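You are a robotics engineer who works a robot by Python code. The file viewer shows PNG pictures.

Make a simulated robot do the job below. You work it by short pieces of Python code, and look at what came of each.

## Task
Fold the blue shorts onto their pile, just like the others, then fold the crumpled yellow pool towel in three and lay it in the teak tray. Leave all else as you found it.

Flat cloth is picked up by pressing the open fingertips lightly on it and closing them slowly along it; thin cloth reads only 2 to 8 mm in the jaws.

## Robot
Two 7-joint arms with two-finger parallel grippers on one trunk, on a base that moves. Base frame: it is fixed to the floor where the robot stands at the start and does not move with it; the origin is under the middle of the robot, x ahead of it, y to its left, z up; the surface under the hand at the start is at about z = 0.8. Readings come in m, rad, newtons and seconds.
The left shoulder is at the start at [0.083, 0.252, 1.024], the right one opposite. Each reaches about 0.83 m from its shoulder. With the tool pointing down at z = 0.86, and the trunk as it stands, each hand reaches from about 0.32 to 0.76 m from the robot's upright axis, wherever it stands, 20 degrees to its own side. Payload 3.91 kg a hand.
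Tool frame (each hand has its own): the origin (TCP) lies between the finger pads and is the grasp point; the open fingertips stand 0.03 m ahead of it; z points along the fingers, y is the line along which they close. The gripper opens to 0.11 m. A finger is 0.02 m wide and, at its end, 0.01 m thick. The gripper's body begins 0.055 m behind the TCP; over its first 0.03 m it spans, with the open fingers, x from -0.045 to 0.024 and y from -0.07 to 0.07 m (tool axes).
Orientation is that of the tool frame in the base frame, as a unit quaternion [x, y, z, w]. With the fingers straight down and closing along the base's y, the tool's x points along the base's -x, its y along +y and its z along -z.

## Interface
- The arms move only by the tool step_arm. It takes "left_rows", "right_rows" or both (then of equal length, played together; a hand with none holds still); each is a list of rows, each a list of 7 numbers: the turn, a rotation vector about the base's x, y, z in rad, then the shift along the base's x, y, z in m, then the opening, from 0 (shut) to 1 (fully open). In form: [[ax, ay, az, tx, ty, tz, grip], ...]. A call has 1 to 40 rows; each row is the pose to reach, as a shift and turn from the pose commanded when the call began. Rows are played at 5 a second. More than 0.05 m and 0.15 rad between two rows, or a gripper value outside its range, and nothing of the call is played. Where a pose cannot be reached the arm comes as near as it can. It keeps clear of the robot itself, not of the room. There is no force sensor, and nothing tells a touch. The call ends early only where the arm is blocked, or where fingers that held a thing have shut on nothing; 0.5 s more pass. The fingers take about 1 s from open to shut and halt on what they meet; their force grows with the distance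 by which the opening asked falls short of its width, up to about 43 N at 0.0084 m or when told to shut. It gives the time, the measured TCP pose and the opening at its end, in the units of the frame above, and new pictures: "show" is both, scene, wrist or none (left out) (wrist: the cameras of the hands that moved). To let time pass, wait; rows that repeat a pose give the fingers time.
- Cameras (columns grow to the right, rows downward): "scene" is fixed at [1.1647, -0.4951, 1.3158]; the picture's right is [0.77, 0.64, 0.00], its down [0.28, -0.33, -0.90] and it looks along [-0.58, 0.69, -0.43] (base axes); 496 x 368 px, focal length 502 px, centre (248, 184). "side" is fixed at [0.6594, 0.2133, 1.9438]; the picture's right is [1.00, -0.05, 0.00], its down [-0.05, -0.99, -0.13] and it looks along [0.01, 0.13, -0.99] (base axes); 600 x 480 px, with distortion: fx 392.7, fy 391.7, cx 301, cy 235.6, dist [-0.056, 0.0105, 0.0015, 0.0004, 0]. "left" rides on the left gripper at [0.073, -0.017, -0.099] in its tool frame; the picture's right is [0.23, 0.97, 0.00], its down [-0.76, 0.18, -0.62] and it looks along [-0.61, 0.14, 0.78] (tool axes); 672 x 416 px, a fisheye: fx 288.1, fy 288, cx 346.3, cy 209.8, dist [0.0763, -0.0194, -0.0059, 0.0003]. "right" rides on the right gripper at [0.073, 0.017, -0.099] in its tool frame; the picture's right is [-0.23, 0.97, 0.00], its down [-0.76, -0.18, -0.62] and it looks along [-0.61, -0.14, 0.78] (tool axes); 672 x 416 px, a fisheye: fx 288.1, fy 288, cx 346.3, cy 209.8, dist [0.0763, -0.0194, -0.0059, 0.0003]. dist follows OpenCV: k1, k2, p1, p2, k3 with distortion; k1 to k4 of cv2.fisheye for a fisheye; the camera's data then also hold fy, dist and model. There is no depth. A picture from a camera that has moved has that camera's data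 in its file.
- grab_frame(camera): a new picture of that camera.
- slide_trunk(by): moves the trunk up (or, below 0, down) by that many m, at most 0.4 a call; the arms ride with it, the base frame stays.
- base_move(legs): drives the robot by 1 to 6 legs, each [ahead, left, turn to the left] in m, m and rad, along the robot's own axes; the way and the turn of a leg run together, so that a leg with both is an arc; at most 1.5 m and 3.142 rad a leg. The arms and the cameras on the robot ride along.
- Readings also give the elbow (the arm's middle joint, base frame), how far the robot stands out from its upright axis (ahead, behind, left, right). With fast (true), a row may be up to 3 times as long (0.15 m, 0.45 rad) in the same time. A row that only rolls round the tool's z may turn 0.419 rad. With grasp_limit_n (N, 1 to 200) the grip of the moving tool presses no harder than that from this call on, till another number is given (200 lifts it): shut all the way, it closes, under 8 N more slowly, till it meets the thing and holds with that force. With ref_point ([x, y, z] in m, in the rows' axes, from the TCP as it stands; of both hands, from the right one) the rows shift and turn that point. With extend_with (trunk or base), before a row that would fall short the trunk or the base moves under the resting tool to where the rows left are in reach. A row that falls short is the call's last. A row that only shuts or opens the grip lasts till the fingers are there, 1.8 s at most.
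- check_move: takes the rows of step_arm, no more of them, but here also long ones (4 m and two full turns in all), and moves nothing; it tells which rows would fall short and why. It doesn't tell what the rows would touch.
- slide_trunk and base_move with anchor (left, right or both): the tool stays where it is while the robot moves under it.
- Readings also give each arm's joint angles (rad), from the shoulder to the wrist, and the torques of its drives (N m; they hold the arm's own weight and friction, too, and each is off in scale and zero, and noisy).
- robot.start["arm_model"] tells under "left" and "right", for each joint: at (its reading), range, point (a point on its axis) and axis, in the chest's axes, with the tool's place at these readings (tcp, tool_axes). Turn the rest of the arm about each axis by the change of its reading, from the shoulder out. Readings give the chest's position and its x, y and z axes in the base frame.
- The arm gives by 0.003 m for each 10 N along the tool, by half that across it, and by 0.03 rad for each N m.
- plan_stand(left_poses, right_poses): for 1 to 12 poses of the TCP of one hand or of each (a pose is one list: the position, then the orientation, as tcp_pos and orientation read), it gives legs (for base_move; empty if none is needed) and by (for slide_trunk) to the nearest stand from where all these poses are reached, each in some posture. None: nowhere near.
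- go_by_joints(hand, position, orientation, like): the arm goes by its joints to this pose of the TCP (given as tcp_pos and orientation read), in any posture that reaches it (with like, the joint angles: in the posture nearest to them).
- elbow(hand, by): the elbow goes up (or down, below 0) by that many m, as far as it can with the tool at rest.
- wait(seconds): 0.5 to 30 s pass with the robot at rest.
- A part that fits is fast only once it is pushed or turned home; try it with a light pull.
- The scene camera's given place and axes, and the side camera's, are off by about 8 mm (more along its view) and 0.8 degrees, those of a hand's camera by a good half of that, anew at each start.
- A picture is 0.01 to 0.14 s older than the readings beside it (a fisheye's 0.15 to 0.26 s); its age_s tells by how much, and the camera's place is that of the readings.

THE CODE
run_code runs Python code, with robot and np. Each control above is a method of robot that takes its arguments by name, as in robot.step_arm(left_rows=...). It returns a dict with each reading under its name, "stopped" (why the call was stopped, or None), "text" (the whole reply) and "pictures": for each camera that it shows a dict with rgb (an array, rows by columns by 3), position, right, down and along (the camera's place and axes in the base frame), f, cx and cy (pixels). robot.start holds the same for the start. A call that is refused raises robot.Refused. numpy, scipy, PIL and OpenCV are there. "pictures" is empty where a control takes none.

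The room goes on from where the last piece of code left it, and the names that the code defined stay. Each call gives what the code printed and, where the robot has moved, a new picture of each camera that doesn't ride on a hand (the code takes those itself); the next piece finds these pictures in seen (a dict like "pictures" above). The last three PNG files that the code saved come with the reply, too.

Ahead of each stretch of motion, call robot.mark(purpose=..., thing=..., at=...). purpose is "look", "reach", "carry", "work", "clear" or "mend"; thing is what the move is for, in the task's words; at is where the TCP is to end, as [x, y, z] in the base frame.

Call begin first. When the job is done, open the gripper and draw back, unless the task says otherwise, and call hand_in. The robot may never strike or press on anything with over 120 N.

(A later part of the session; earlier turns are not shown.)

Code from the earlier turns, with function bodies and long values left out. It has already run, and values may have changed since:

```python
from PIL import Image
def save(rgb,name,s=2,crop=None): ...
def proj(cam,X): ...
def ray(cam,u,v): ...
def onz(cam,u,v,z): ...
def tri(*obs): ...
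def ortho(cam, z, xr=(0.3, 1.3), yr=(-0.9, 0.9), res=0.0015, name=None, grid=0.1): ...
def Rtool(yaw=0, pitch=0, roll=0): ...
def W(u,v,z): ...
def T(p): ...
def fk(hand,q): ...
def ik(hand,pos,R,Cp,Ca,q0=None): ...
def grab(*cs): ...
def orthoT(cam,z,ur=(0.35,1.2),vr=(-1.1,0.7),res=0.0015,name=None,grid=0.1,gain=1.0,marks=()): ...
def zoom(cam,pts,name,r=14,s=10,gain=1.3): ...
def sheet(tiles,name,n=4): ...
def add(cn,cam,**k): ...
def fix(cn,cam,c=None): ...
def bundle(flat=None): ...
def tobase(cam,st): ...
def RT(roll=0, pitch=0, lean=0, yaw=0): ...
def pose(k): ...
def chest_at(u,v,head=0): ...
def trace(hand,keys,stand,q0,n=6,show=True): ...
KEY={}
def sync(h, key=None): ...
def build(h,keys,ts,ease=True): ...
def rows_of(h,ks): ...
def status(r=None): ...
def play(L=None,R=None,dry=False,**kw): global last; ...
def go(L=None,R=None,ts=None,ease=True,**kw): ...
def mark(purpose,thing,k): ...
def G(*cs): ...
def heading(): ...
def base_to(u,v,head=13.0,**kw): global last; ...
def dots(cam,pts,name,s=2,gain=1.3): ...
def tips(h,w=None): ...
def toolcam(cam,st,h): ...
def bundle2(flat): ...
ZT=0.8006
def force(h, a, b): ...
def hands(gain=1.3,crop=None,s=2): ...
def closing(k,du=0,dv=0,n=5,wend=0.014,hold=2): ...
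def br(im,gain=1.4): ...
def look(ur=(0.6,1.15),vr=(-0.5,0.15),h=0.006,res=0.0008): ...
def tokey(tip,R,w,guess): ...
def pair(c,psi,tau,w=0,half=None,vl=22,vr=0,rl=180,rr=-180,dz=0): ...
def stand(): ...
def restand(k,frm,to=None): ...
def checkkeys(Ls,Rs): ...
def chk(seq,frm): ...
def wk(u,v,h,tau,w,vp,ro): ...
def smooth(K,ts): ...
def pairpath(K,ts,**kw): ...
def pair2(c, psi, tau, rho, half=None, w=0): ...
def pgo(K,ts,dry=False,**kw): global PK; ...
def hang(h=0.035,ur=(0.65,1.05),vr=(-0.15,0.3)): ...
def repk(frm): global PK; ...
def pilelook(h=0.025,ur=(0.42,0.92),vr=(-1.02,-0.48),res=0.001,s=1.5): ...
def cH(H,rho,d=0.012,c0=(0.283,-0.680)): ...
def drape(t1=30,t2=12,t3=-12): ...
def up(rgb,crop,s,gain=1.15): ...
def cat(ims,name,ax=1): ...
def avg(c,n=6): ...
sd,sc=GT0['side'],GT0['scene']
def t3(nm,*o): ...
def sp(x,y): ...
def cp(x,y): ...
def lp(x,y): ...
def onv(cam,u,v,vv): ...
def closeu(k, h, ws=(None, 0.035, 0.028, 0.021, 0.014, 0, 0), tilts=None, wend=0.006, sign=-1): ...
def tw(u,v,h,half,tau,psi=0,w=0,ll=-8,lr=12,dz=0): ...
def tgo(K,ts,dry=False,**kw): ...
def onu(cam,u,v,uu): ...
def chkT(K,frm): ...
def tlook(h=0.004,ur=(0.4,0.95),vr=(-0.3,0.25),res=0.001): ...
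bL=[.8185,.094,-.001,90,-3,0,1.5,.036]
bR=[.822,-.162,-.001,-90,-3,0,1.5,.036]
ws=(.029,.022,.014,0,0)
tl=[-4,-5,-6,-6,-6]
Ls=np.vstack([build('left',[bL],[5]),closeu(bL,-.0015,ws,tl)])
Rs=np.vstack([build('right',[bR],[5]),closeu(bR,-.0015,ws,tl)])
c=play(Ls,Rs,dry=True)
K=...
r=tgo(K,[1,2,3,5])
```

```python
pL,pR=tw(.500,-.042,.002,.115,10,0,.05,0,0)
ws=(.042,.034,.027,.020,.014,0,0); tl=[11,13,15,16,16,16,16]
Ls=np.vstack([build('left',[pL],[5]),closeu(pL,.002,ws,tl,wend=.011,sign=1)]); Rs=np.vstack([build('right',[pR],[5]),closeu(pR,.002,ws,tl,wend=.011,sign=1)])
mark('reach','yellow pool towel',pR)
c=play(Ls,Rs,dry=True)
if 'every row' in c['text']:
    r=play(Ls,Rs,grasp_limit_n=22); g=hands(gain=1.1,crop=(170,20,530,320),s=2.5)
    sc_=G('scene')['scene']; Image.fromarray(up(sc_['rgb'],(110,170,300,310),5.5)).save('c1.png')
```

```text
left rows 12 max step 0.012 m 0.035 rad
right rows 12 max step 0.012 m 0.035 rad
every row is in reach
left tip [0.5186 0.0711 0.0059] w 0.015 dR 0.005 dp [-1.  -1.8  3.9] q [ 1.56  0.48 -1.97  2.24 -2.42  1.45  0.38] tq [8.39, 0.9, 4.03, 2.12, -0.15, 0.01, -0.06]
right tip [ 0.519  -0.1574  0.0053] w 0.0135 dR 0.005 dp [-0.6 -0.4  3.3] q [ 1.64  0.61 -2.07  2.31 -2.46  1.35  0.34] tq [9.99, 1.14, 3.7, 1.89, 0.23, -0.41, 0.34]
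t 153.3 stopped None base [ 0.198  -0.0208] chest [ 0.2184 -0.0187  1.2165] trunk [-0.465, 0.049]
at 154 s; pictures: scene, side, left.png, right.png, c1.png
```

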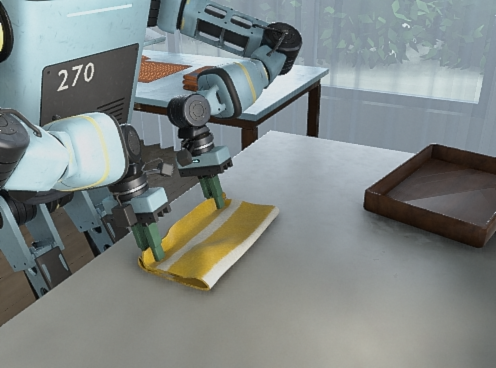

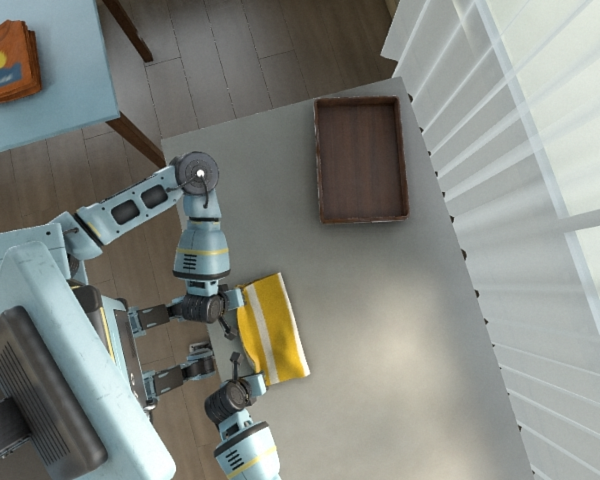

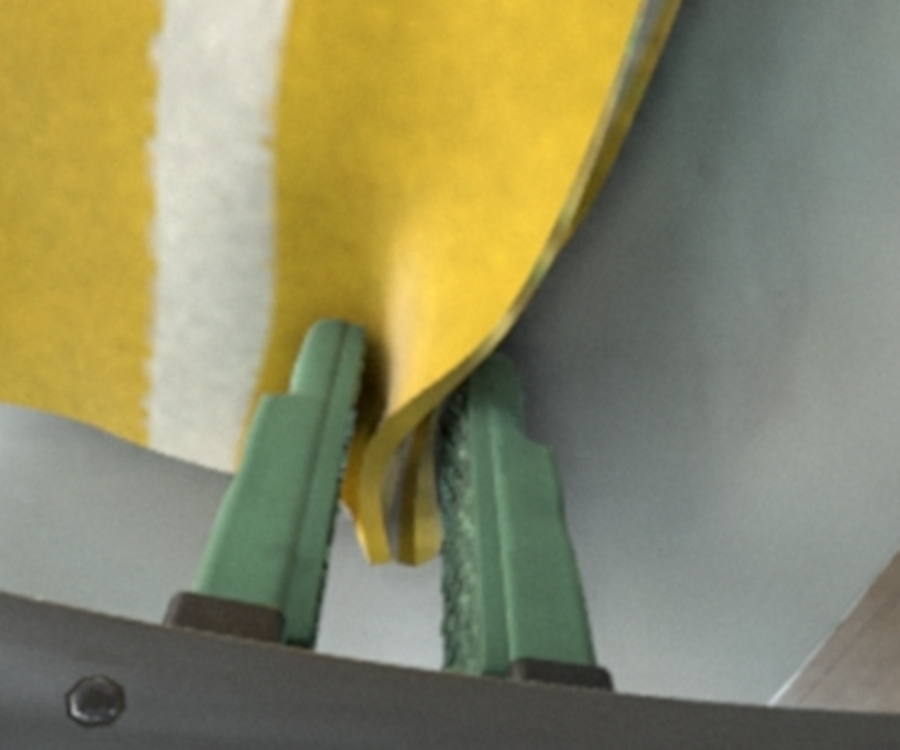

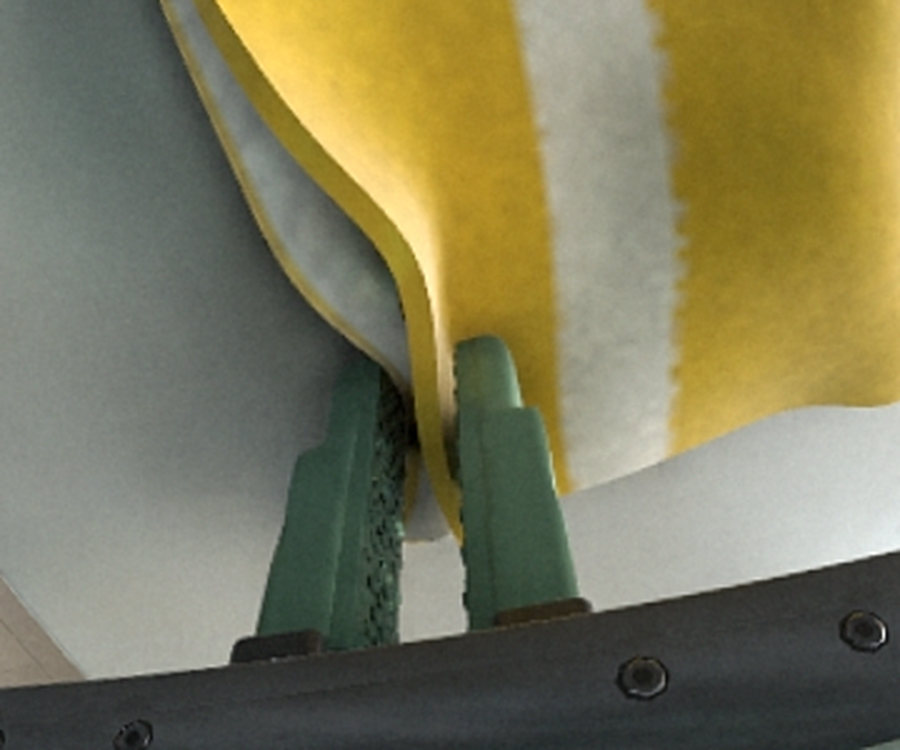

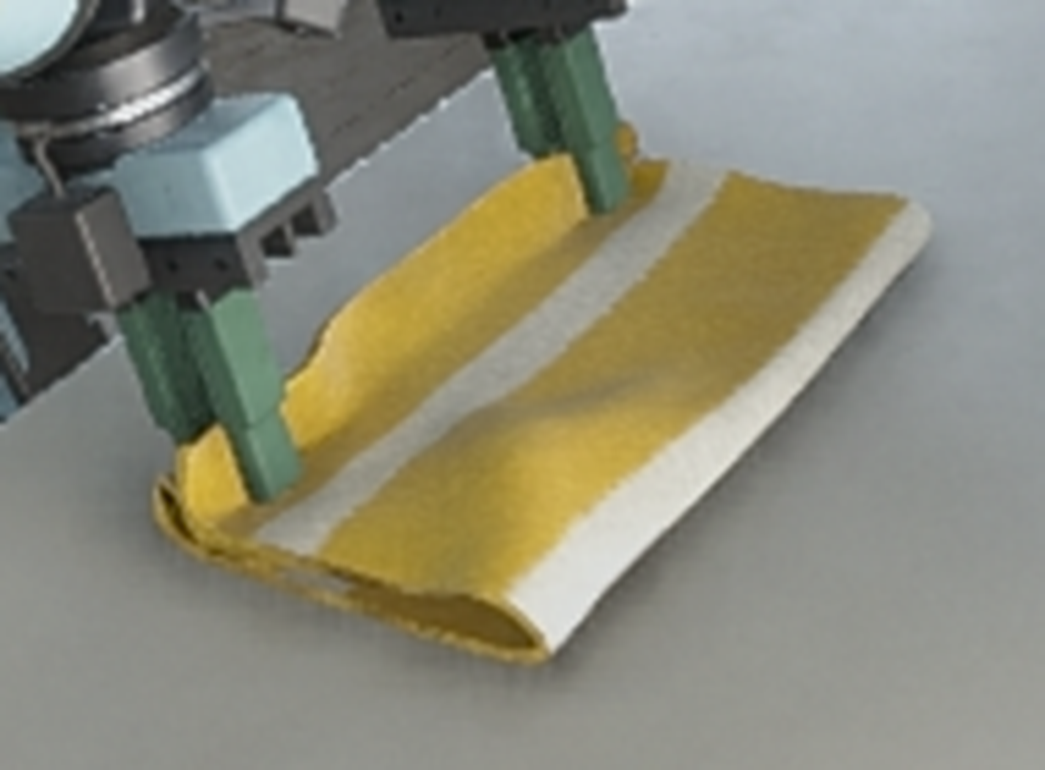

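```python
sd=avg('side')
cat([orthoT(sd,ZT+0.048,ur=(0.76,1.18),vr=(0.1,0.62),res=0.0008,grid=0.05,gain=1.5),orthoT(sd,ZT+0.01,ur=(0.76,1.18),vr=(0.1,0.62),res=0.0008,grid=0.05,gain=1.5)],'o1.png')
Tc=np.array([.966,.364]); PS=-12.5
def tk(s,h,tau,w=0,e=0):
    n=np.array([np.cos(np.radians(PS)),np.sin(np.radians(PS))]); ee=np.array([-n[1],n[0]]); c=Tc+s*n+e*ee
    return [c[0],c[1],h,.115,tau,PS,w,0,0]
STR=(0.29,0.24,4)
Kin=[tk(.055,.23,38),tk(.06,.15,40),tk(.02,.125,36),tk(-.025,.08,30),tk(-.048,.03,28),tk(-.06,.05,24,.035),tk(-.08,.14,20,.035)]
print(chkT(Kin,STR))
```

```text
every row is in reach
at 154 s; pictures: scene, side, o1.png
```

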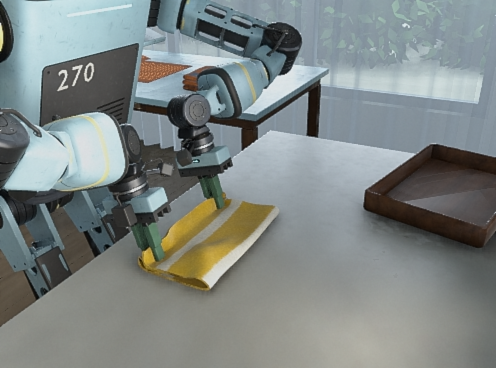

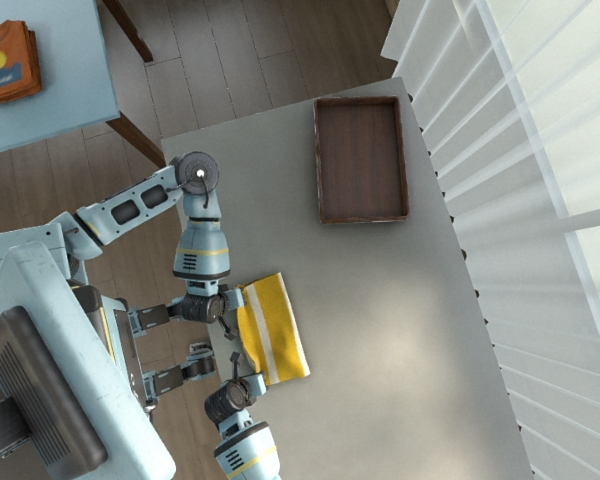

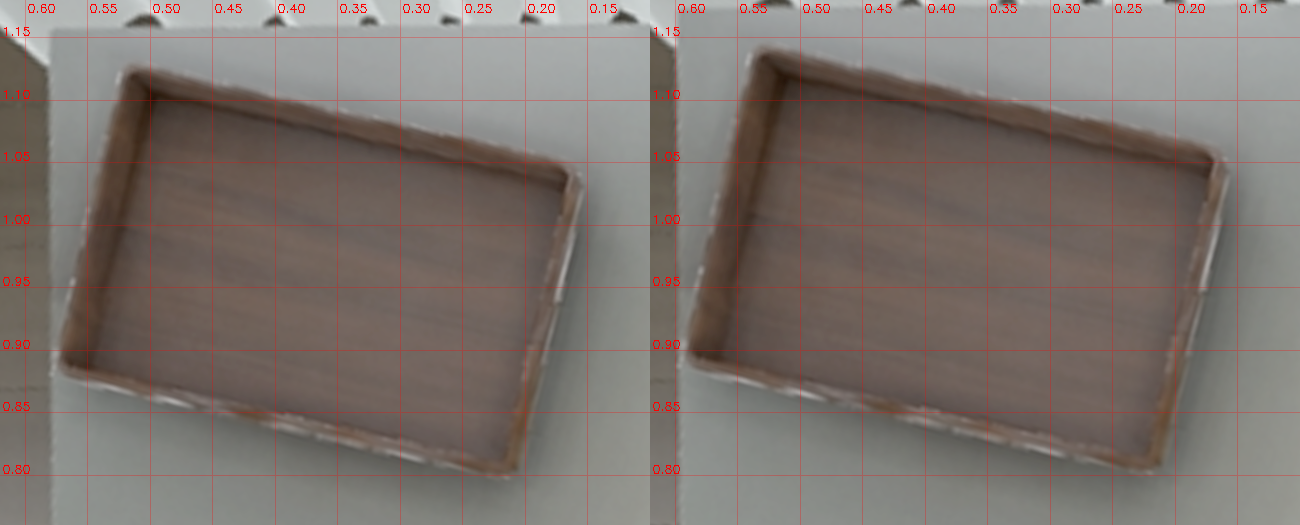

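```python
Tc=np.array([.963,.365]); PS=-12.8
def restk(k,frm):
    to=stand(); d=to[2]-frm[2]; c,s=np.cos(np.radians(d)),np.sin(np.radians(d)); p=np.array(k[:2])-frm[:2]; k=list(k)
    k[0],k[1]=to[0]+c*p[0]-s*p[1],to[1]+s*p[0]+c*p[1]; k[5]+=d; return k
kc=restk(tk(.035,.225,34),STR); print(np.round(kc,3))
K=[[.555,-.041,.085,.115,16,0,0,0,0],[.665,-.025,.175,.115,20,-5,0,0,0],kc]
mark('carry','yellow pool towel',tw(*tk(.035,.225,34))[1])
r=tgo(K,[5,10,19])
if r:
    frm=stand(); r=base_to(STR[0],STR[1],head=13+STR[2]); 
    sync('left',tw(*tk(.035,.225,34))[0]); sync('right',tw(*tk(.035,.225,34))[1]); status(); print(KEY)
    def traylook(h=0.02):
        g=G('left','right','scene','side')
        cat([orthoT(g[c],ZT+h,ur=(0.76,1.18),vr=(0.1,0.62),res=0.0012,grid=0.05,gain=1.2) for c in('left','side','right')],'o1.png')
        cat([up(g['left']['rgb'],(150,0,600,330),1.6),up(g['right']['rgb'],(100,0,550,330),1.6)],'c2.png')
        cat([up(g['scene']['rgb'],(330,40,496,260),4),up(g['side']['rgb'],(280,70,450,250),4.8)],'c1.png'); return g
    g=traylook()
```

```text
[  0.912   0.041   0.225   0.115  34.    -17.238   0.      0.      0.   ]
left rows 19 max step 0.038 m 0.045 rad
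right rows 19 max step 0.032 m 0.045 rad
every row is in reach
left tip [0.9463 0.15   0.225 ] w 0.0069 dR 0.007 dp [ 0.2 -1.2  0. ] q [ 1.87  0.4  -1.55  0.99 -1.78  1.02 -1.22] tq [18.41, 1.07, 7.46, 0.62, -0.55, -0.6, -0.02]
right tip [ 0.8769 -0.0694  0.2249] w 0.0075 dR 0.002 dp [-1.1 -1.  -0.1] q [ 1.98  0.09 -1.76  1.12 -2.    1.32 -0.16] tq [20.53, 1.68, 7.16, -1.36, -0.85, -0.15, 0.44]
t 158.5 stopped None base [ 0.1979 -0.0208] chest [ 0.2185 -0.0185  1.217 ] trunk [-0.465, 0.049]
leg [0.10019483991139785, 0.2578209124097292, 0.07734282367501386]
left tip [1.0254 0.466  0.2245] w 0.0069 dR 0.000 dp [0. 0. 0.] q [ 1.87  0.41 -1.55  1.   -1.78  1.02 -1.22] tq [18.3, 0.54, 7.77, -0.62, -0.46, -0.48, 0.0]
right tip [0.9741 0.2412 0.2244] w 0.0075 dR 0.000 dp [0. 0. 0.] q [ 1.98  0.09 -1.75  1.11 -2.    1.32 -0.16] tq [20.4, 0.67, 6.89, -2.07, -0.83, -0.01, 0.34]
t 161.8 stopped None base [0.2937 0.2406] chest [0.3137 0.242  1.217 ] trunk [-0.466, 0.048]
{'left': array([  1.0254,   0.466 ,   0.2245,  90.0429,  33.7944,   0.037 ,
       -12.8   ,   0.    ]), 'right': array([  0.9741,   0.2412,   0.2244, -90.1121,  33.9495,  -0.0106,
       -12.8   ,   0.    ])}
at 162 s; pictures: scene, side, o1.png, c2.png, c1.png
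```

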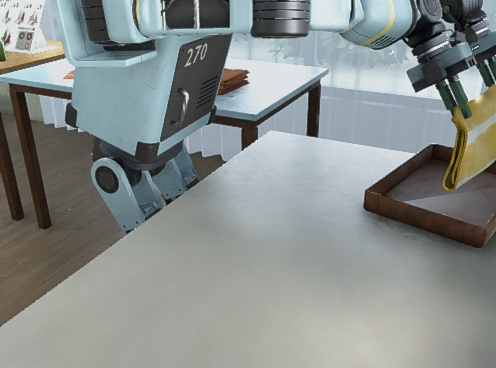

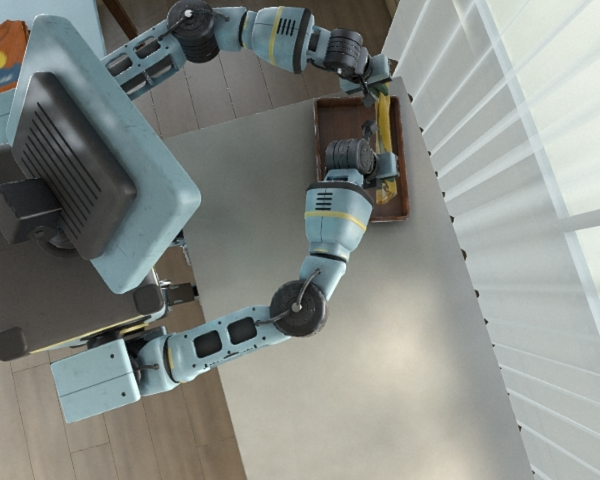

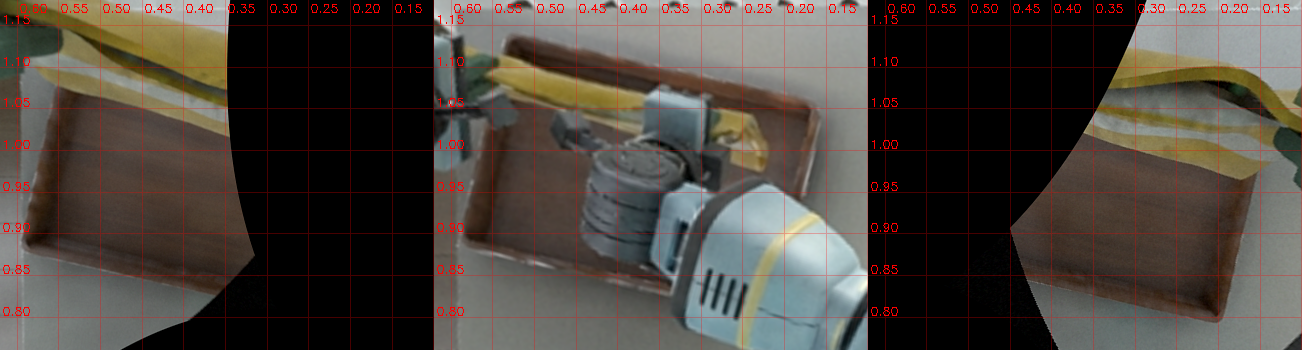

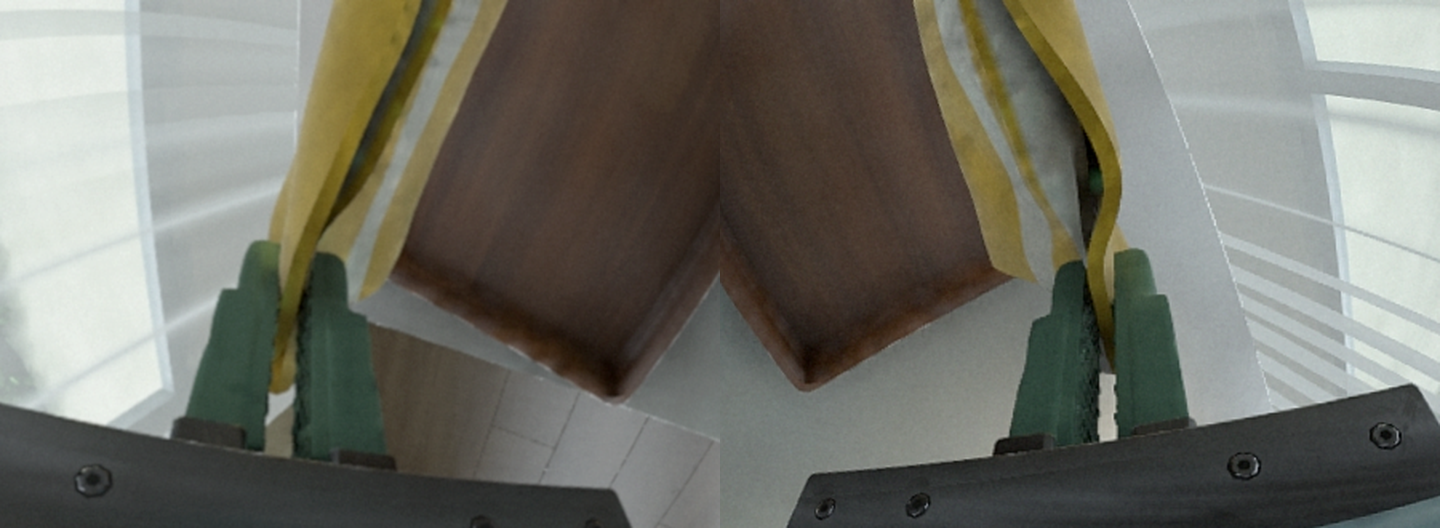

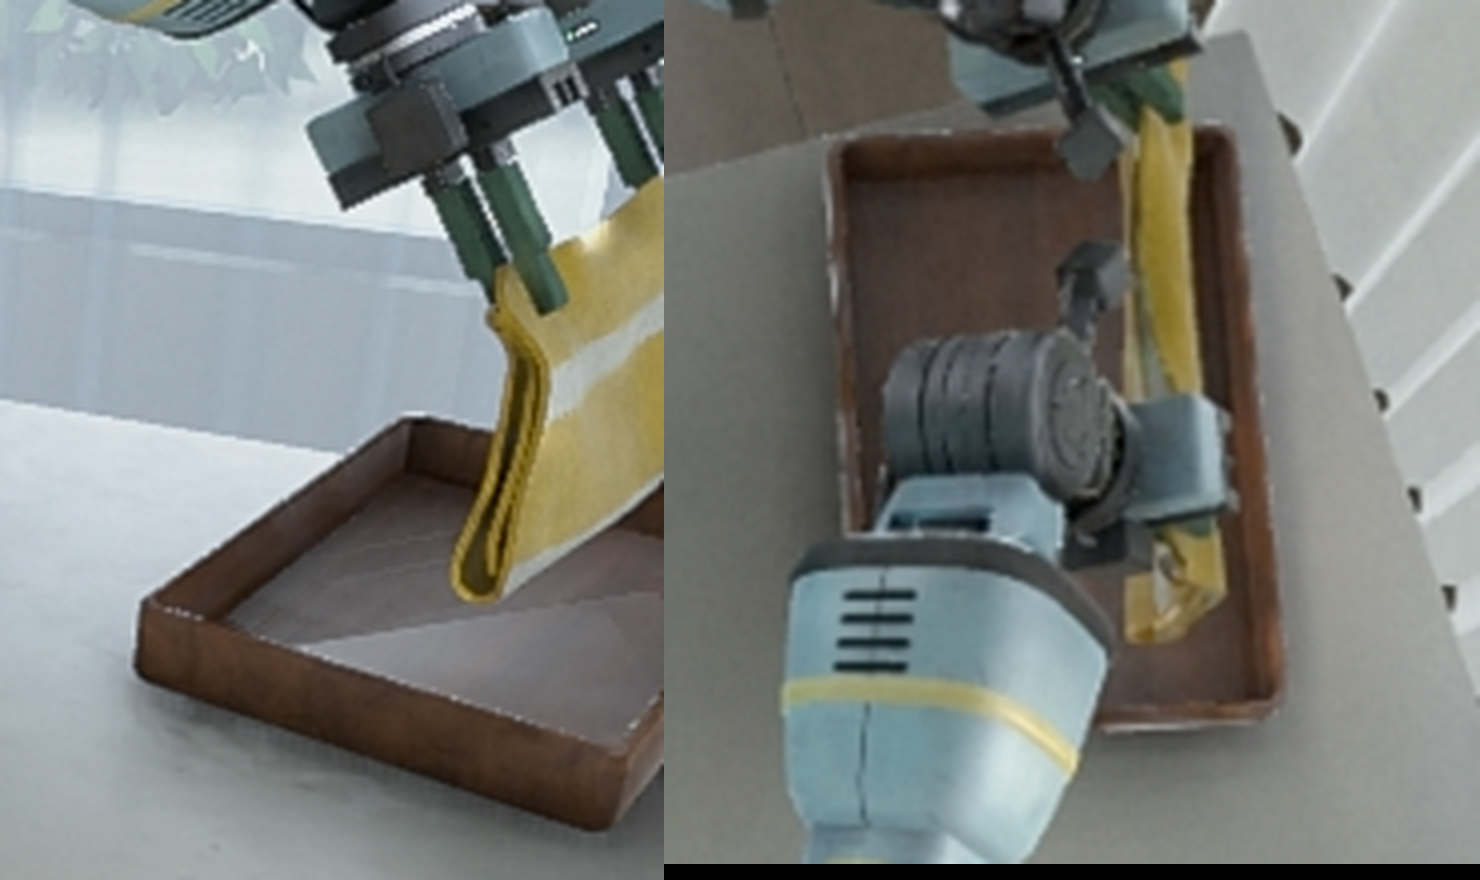

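```python
nn=np.array([np.cos(np.radians(PS)),np.sin(np.radians(PS)),0]); ee=np.array([-nn[1],nn[0],0]); T0=np.r_[Tc,ZT]
def se(p): d=np.array(p)-T0; return np.array([d@nn,d@ee,d[2]])
def one(cam,u,v,e):
    d=T(ray(cam,u,v)); p=T(cam['position']); t=(e-(p-T0)@ee)/(d@ee); return se(p+t*d)
g=G('scene','side','left','right')
print('bottom',one(g['scene'],449.3,190.2,-0.151),'top',one(g['scene'],454,117,-0.151))
p,e=tri((g['scene'],449.3,190.2),(g['side'],280+(1145-664)/4.8,70+642/4.8)); print(se(T(p)),e)
for nm,(u,v) in dict(nl=(150+615/1.6,400/1.6)).items(): print(nm,se(T(onz(g['left'],u,v,ZT+0.048))))
print('nr',se(T(onz(g['right'],100+(805-720)/1.6,390/1.6,ZT+0.048))))
# tray floor height: inner floor corner seen by the scene and side cameras
p,e=tri((sc,350+(1240-750)/6-.4,130+168/6-.4),(sd,300+108/6-.4,85+132/6-.4)); print('floor corner',se(T(p)),e)
Image.fromarray(up(g['scene']['rgb'],(400,80,496,220),7)).save('c1.png')
```

```text
bottom [ 0.042  -0.151   0.0866] top [ 0.0254 -0.151   0.2333]
[ 0.0405 -0.1477  0.0848] [0.0006, 0.0006]
nl [-0.1167  0.1885  0.048 ]
nr [-0.1165 -0.1858  0.048 ]
floor corner [-0.1137  0.1798  0.0103] [0.0012, 0.0012]
at 162 s; pictures: c1.png
```

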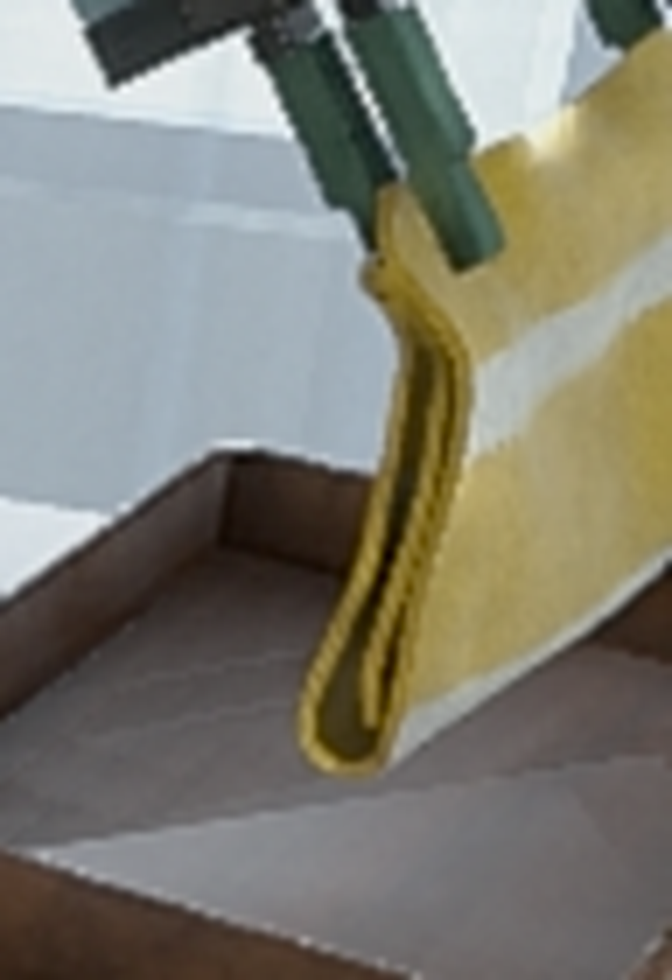

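```python
K=[tk(.078,.172,44,e=.002),tk(.076,.149,44,e=.002),tk(.036,.139,39,e=.002),tk(-.010,.103,34,e=.002),tk(-.038,.060,30,e=.002),tk(-.046,.030,28,e=.002)]
mark('carry','yellow pool towel',tw(*K[-1])[1])
r=tgo(K,[5,8,11,14,17,20])
if r:
    g=traylook(h=0.025)
```

```text
left rows 20 max step 0.020 m 0.049 rad
right rows 20 max step 0.020 m 0.049 rad
every row is in reach
left tip [0.9442 0.4893 0.0301] w 0.0069 dR 0.004 dp [ 0.1 -0.1  0.1] q [ 1.59  0.55 -1.66  1.21 -1.99  0.83 -1.02] tq [15.7, 1.34, 8.1, 0.4, -0.23, -0.17, 0.04]
right tip [0.8927 0.2645 0.03  ] w 0.0072 dR 0.002 dp [-0.3 -0.5  0. ] q [ 1.69  0.05 -1.88  1.19 -2.17  1.21  0.1 ] tq [17.8, -0.9, 7.09, -0.61, -0.51, 0.09, 0.31]
t 166.5 stopped None base [0.2937 0.2407] chest [0.3132 0.2418 1.2171] trunk [-0.466, 0.048]
at 167 s; pictures: scene, side, o1.png, c2.png, c1.png
```

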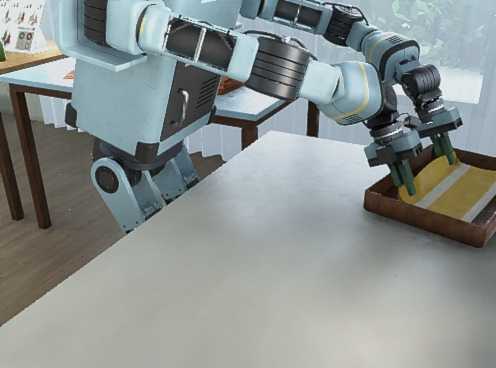

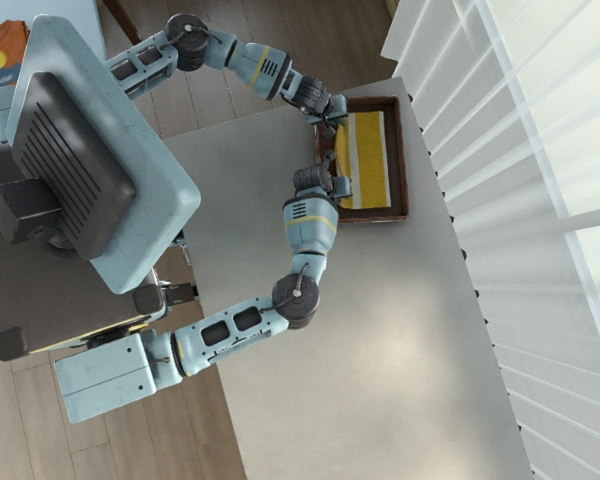

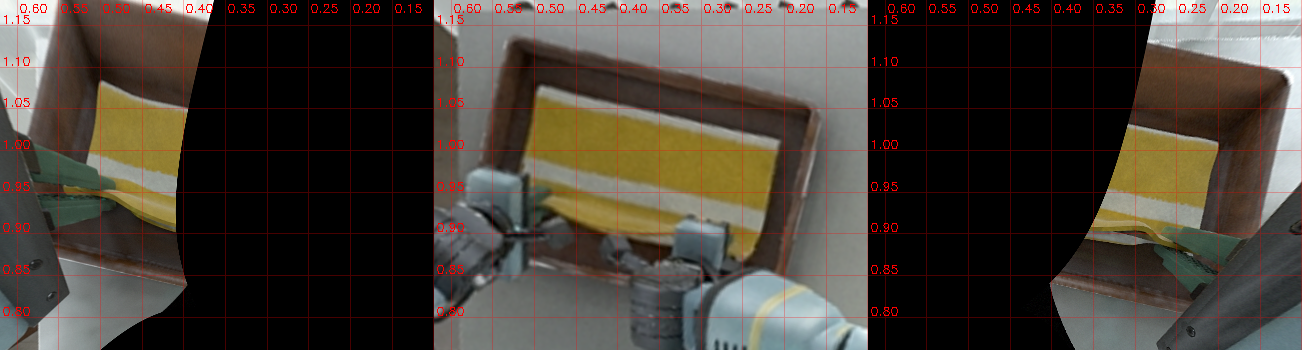

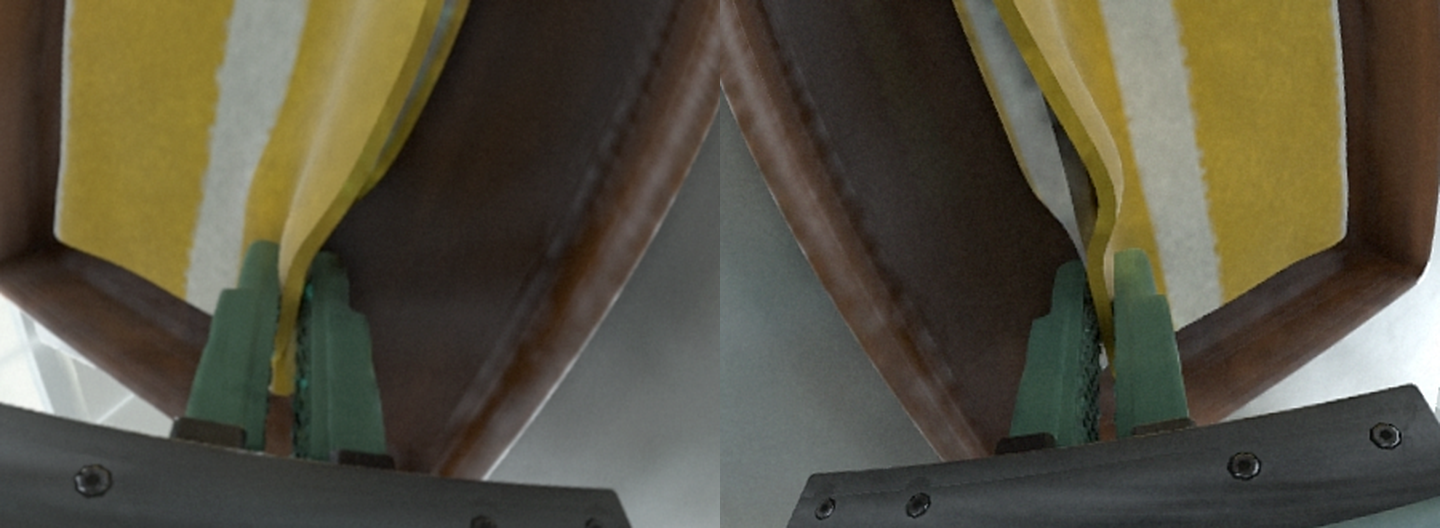

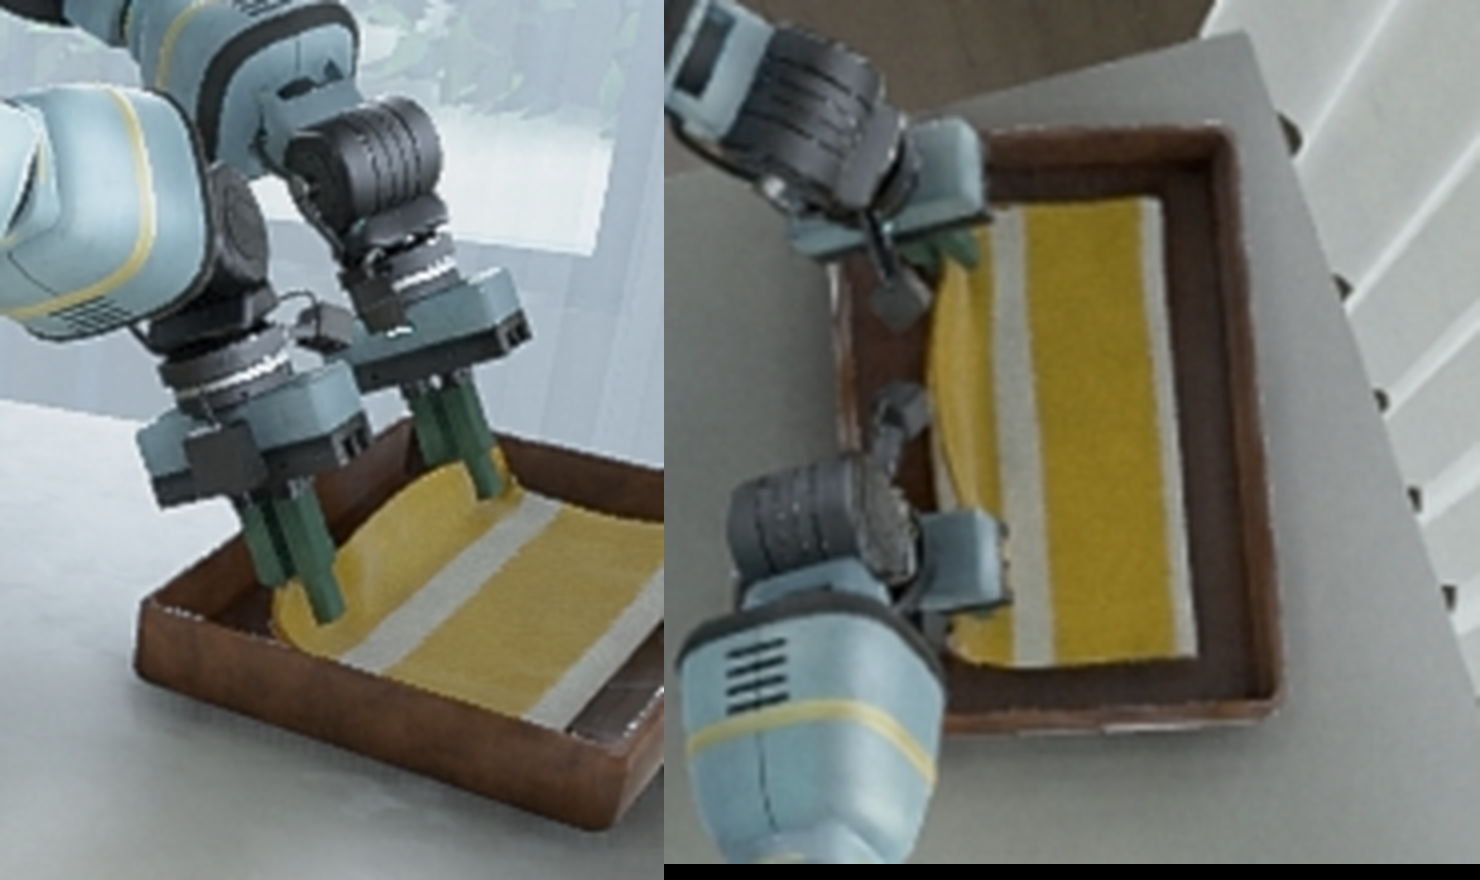

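```python
import inspect
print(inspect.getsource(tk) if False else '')
status()
try:
    traylook(0.02)
except Exception as e:
    print('err',e)
```

```text
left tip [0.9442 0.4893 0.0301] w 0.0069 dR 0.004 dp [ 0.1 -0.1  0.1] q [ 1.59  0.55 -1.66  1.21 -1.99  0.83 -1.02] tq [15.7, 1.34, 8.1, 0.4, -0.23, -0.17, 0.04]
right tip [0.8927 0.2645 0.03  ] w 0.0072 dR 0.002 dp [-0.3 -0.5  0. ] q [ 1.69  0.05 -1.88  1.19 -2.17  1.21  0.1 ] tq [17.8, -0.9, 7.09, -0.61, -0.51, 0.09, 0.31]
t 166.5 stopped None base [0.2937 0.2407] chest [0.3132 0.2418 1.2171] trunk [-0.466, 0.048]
at 167 s; pictures: o1.png, c2.png, c1.png
```

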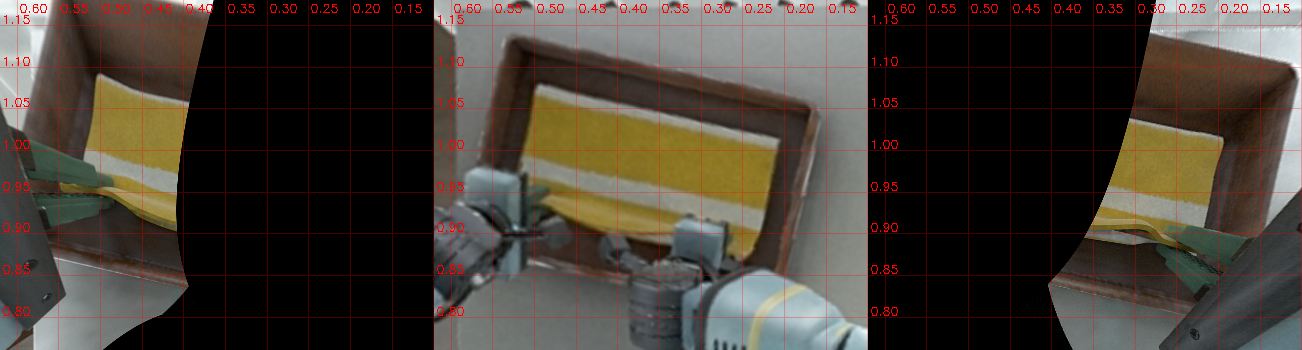

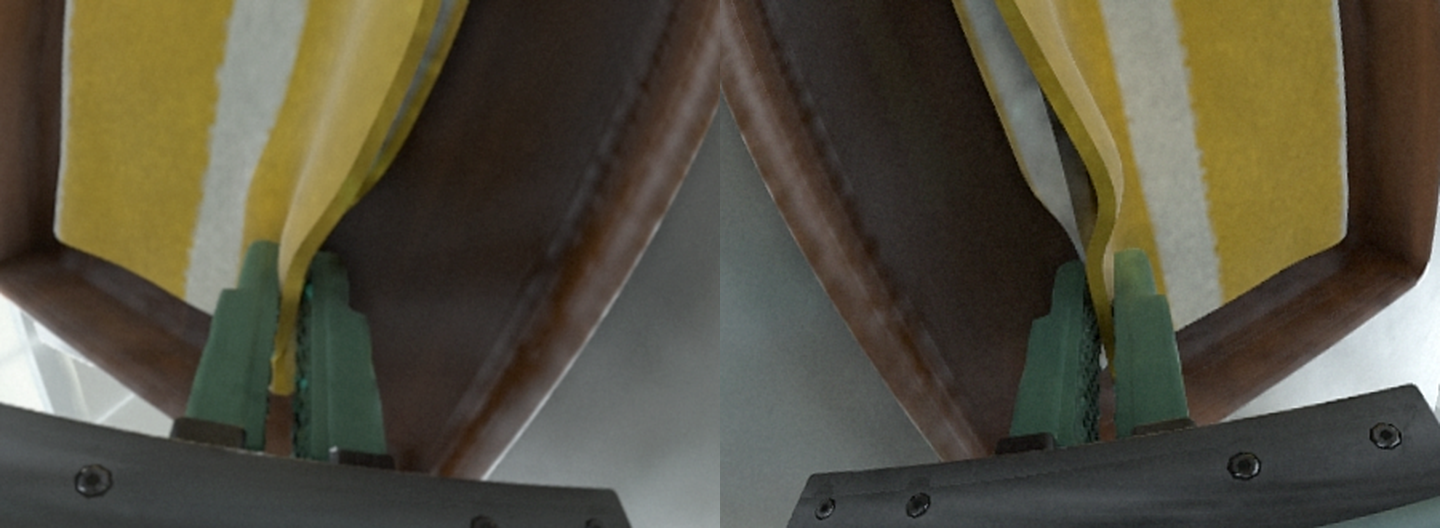

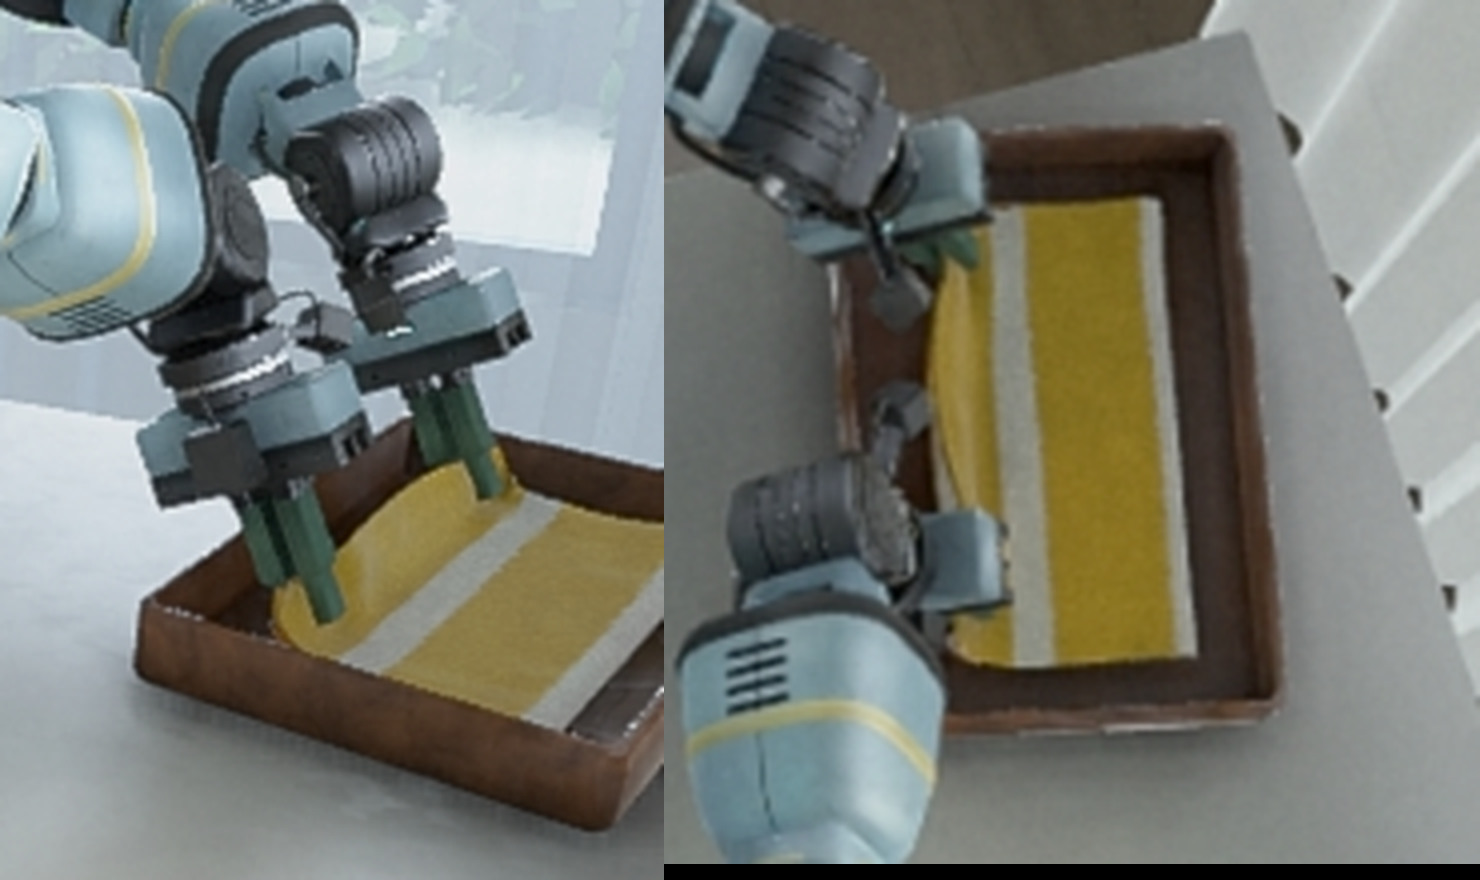

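```python
K=[tk(-.050,.030,22,0,.002),tk(-.058,.034,17,.032,.002),tk(-.062,.06,16,.036,.002),tk(-.085,.14,15,.05,.002)]
print(K)
Lk,Rk=tw(*K[-1])
mark('clear','yellow pool towel',Rk)
r=tgo(K,[2,6,9,13])
status()
traylook(0.02)
```

```text
[[np.float64(0.9146856292799608), np.float64(0.3780277235895845), 0.03, 0.115, 22, -12.8, 0, 0, 0], [np.float64(0.9068844344455163), np.float64(0.3798001115705402), 0.034, 0.115, 17, -12.8, 0.032, 0, 0], [np.float64(0.902983837028294), np.float64(0.38068630556101807), 0.06, 0.115, 16, -12.8, 0.036, 0, 0], [np.float64(0.8805554018792661), np.float64(0.38578192100626585), 0.14, 0.115, 15, -12.8, 0.05, 0, 0]]
left rows 13 max step 0.026 m 0.055 rad
right rows 13 max step 0.026 m 0.055 rad
every row is in reach
left tip [0.9062 0.4974 0.1399] w 0.0507 dR 0.006 dp [ 0.1 -0.5 -0.2] q [ 1.81  0.61 -1.63  1.35 -1.73  1.22 -1.08] tq [15.99, -0.18, 8.65, -0.05, -0.12, -0.22, -0.04]
right tip [0.8549 0.2733 0.1405] w 0.0504 dR 0.005 dp [-0.2 -0.4  0.5] q [ 1.85  0.13 -1.69  1.34 -1.84  1.43 -0.03] tq [19.04, 0.49, 8.01, -0.13, -0.54, -0.23, 0.39]
t 169.9 stopped None base [0.2937 0.2407] chest [0.3137 0.2418 1.2165] trunk [-0.466, 0.048]
left tip [0.9062 0.4974 0.1399] w 0.0507 dR 0.006 dp [ 0.1 -0.5 -0.2] q [ 1.81  0.61 -1.63  1.35 -1.73  1.22 -1.08] tq [15.99, -0.18, 8.65, -0.05, -0.12, -0.22, -0.04]
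right tip [0.8549 0.2733 0.1405] w 0.0504 dR 0.005 dp [-0.2 -0.4  0.5] q [ 1.85  0.13 -1.69  1.34 -1.84  1.43 -0.03] tq [19.04, 0.49, 8.01, -0.13, -0.54, -0.23, 0.39]
t 169.9 stopped None base [0.2937 0.2407] chest [0.3137 0.2418 1.2165] trunk [-0.466, 0.048]
at 170 s; pictures: scene, side, o1.png, c2.png, c1.png
```

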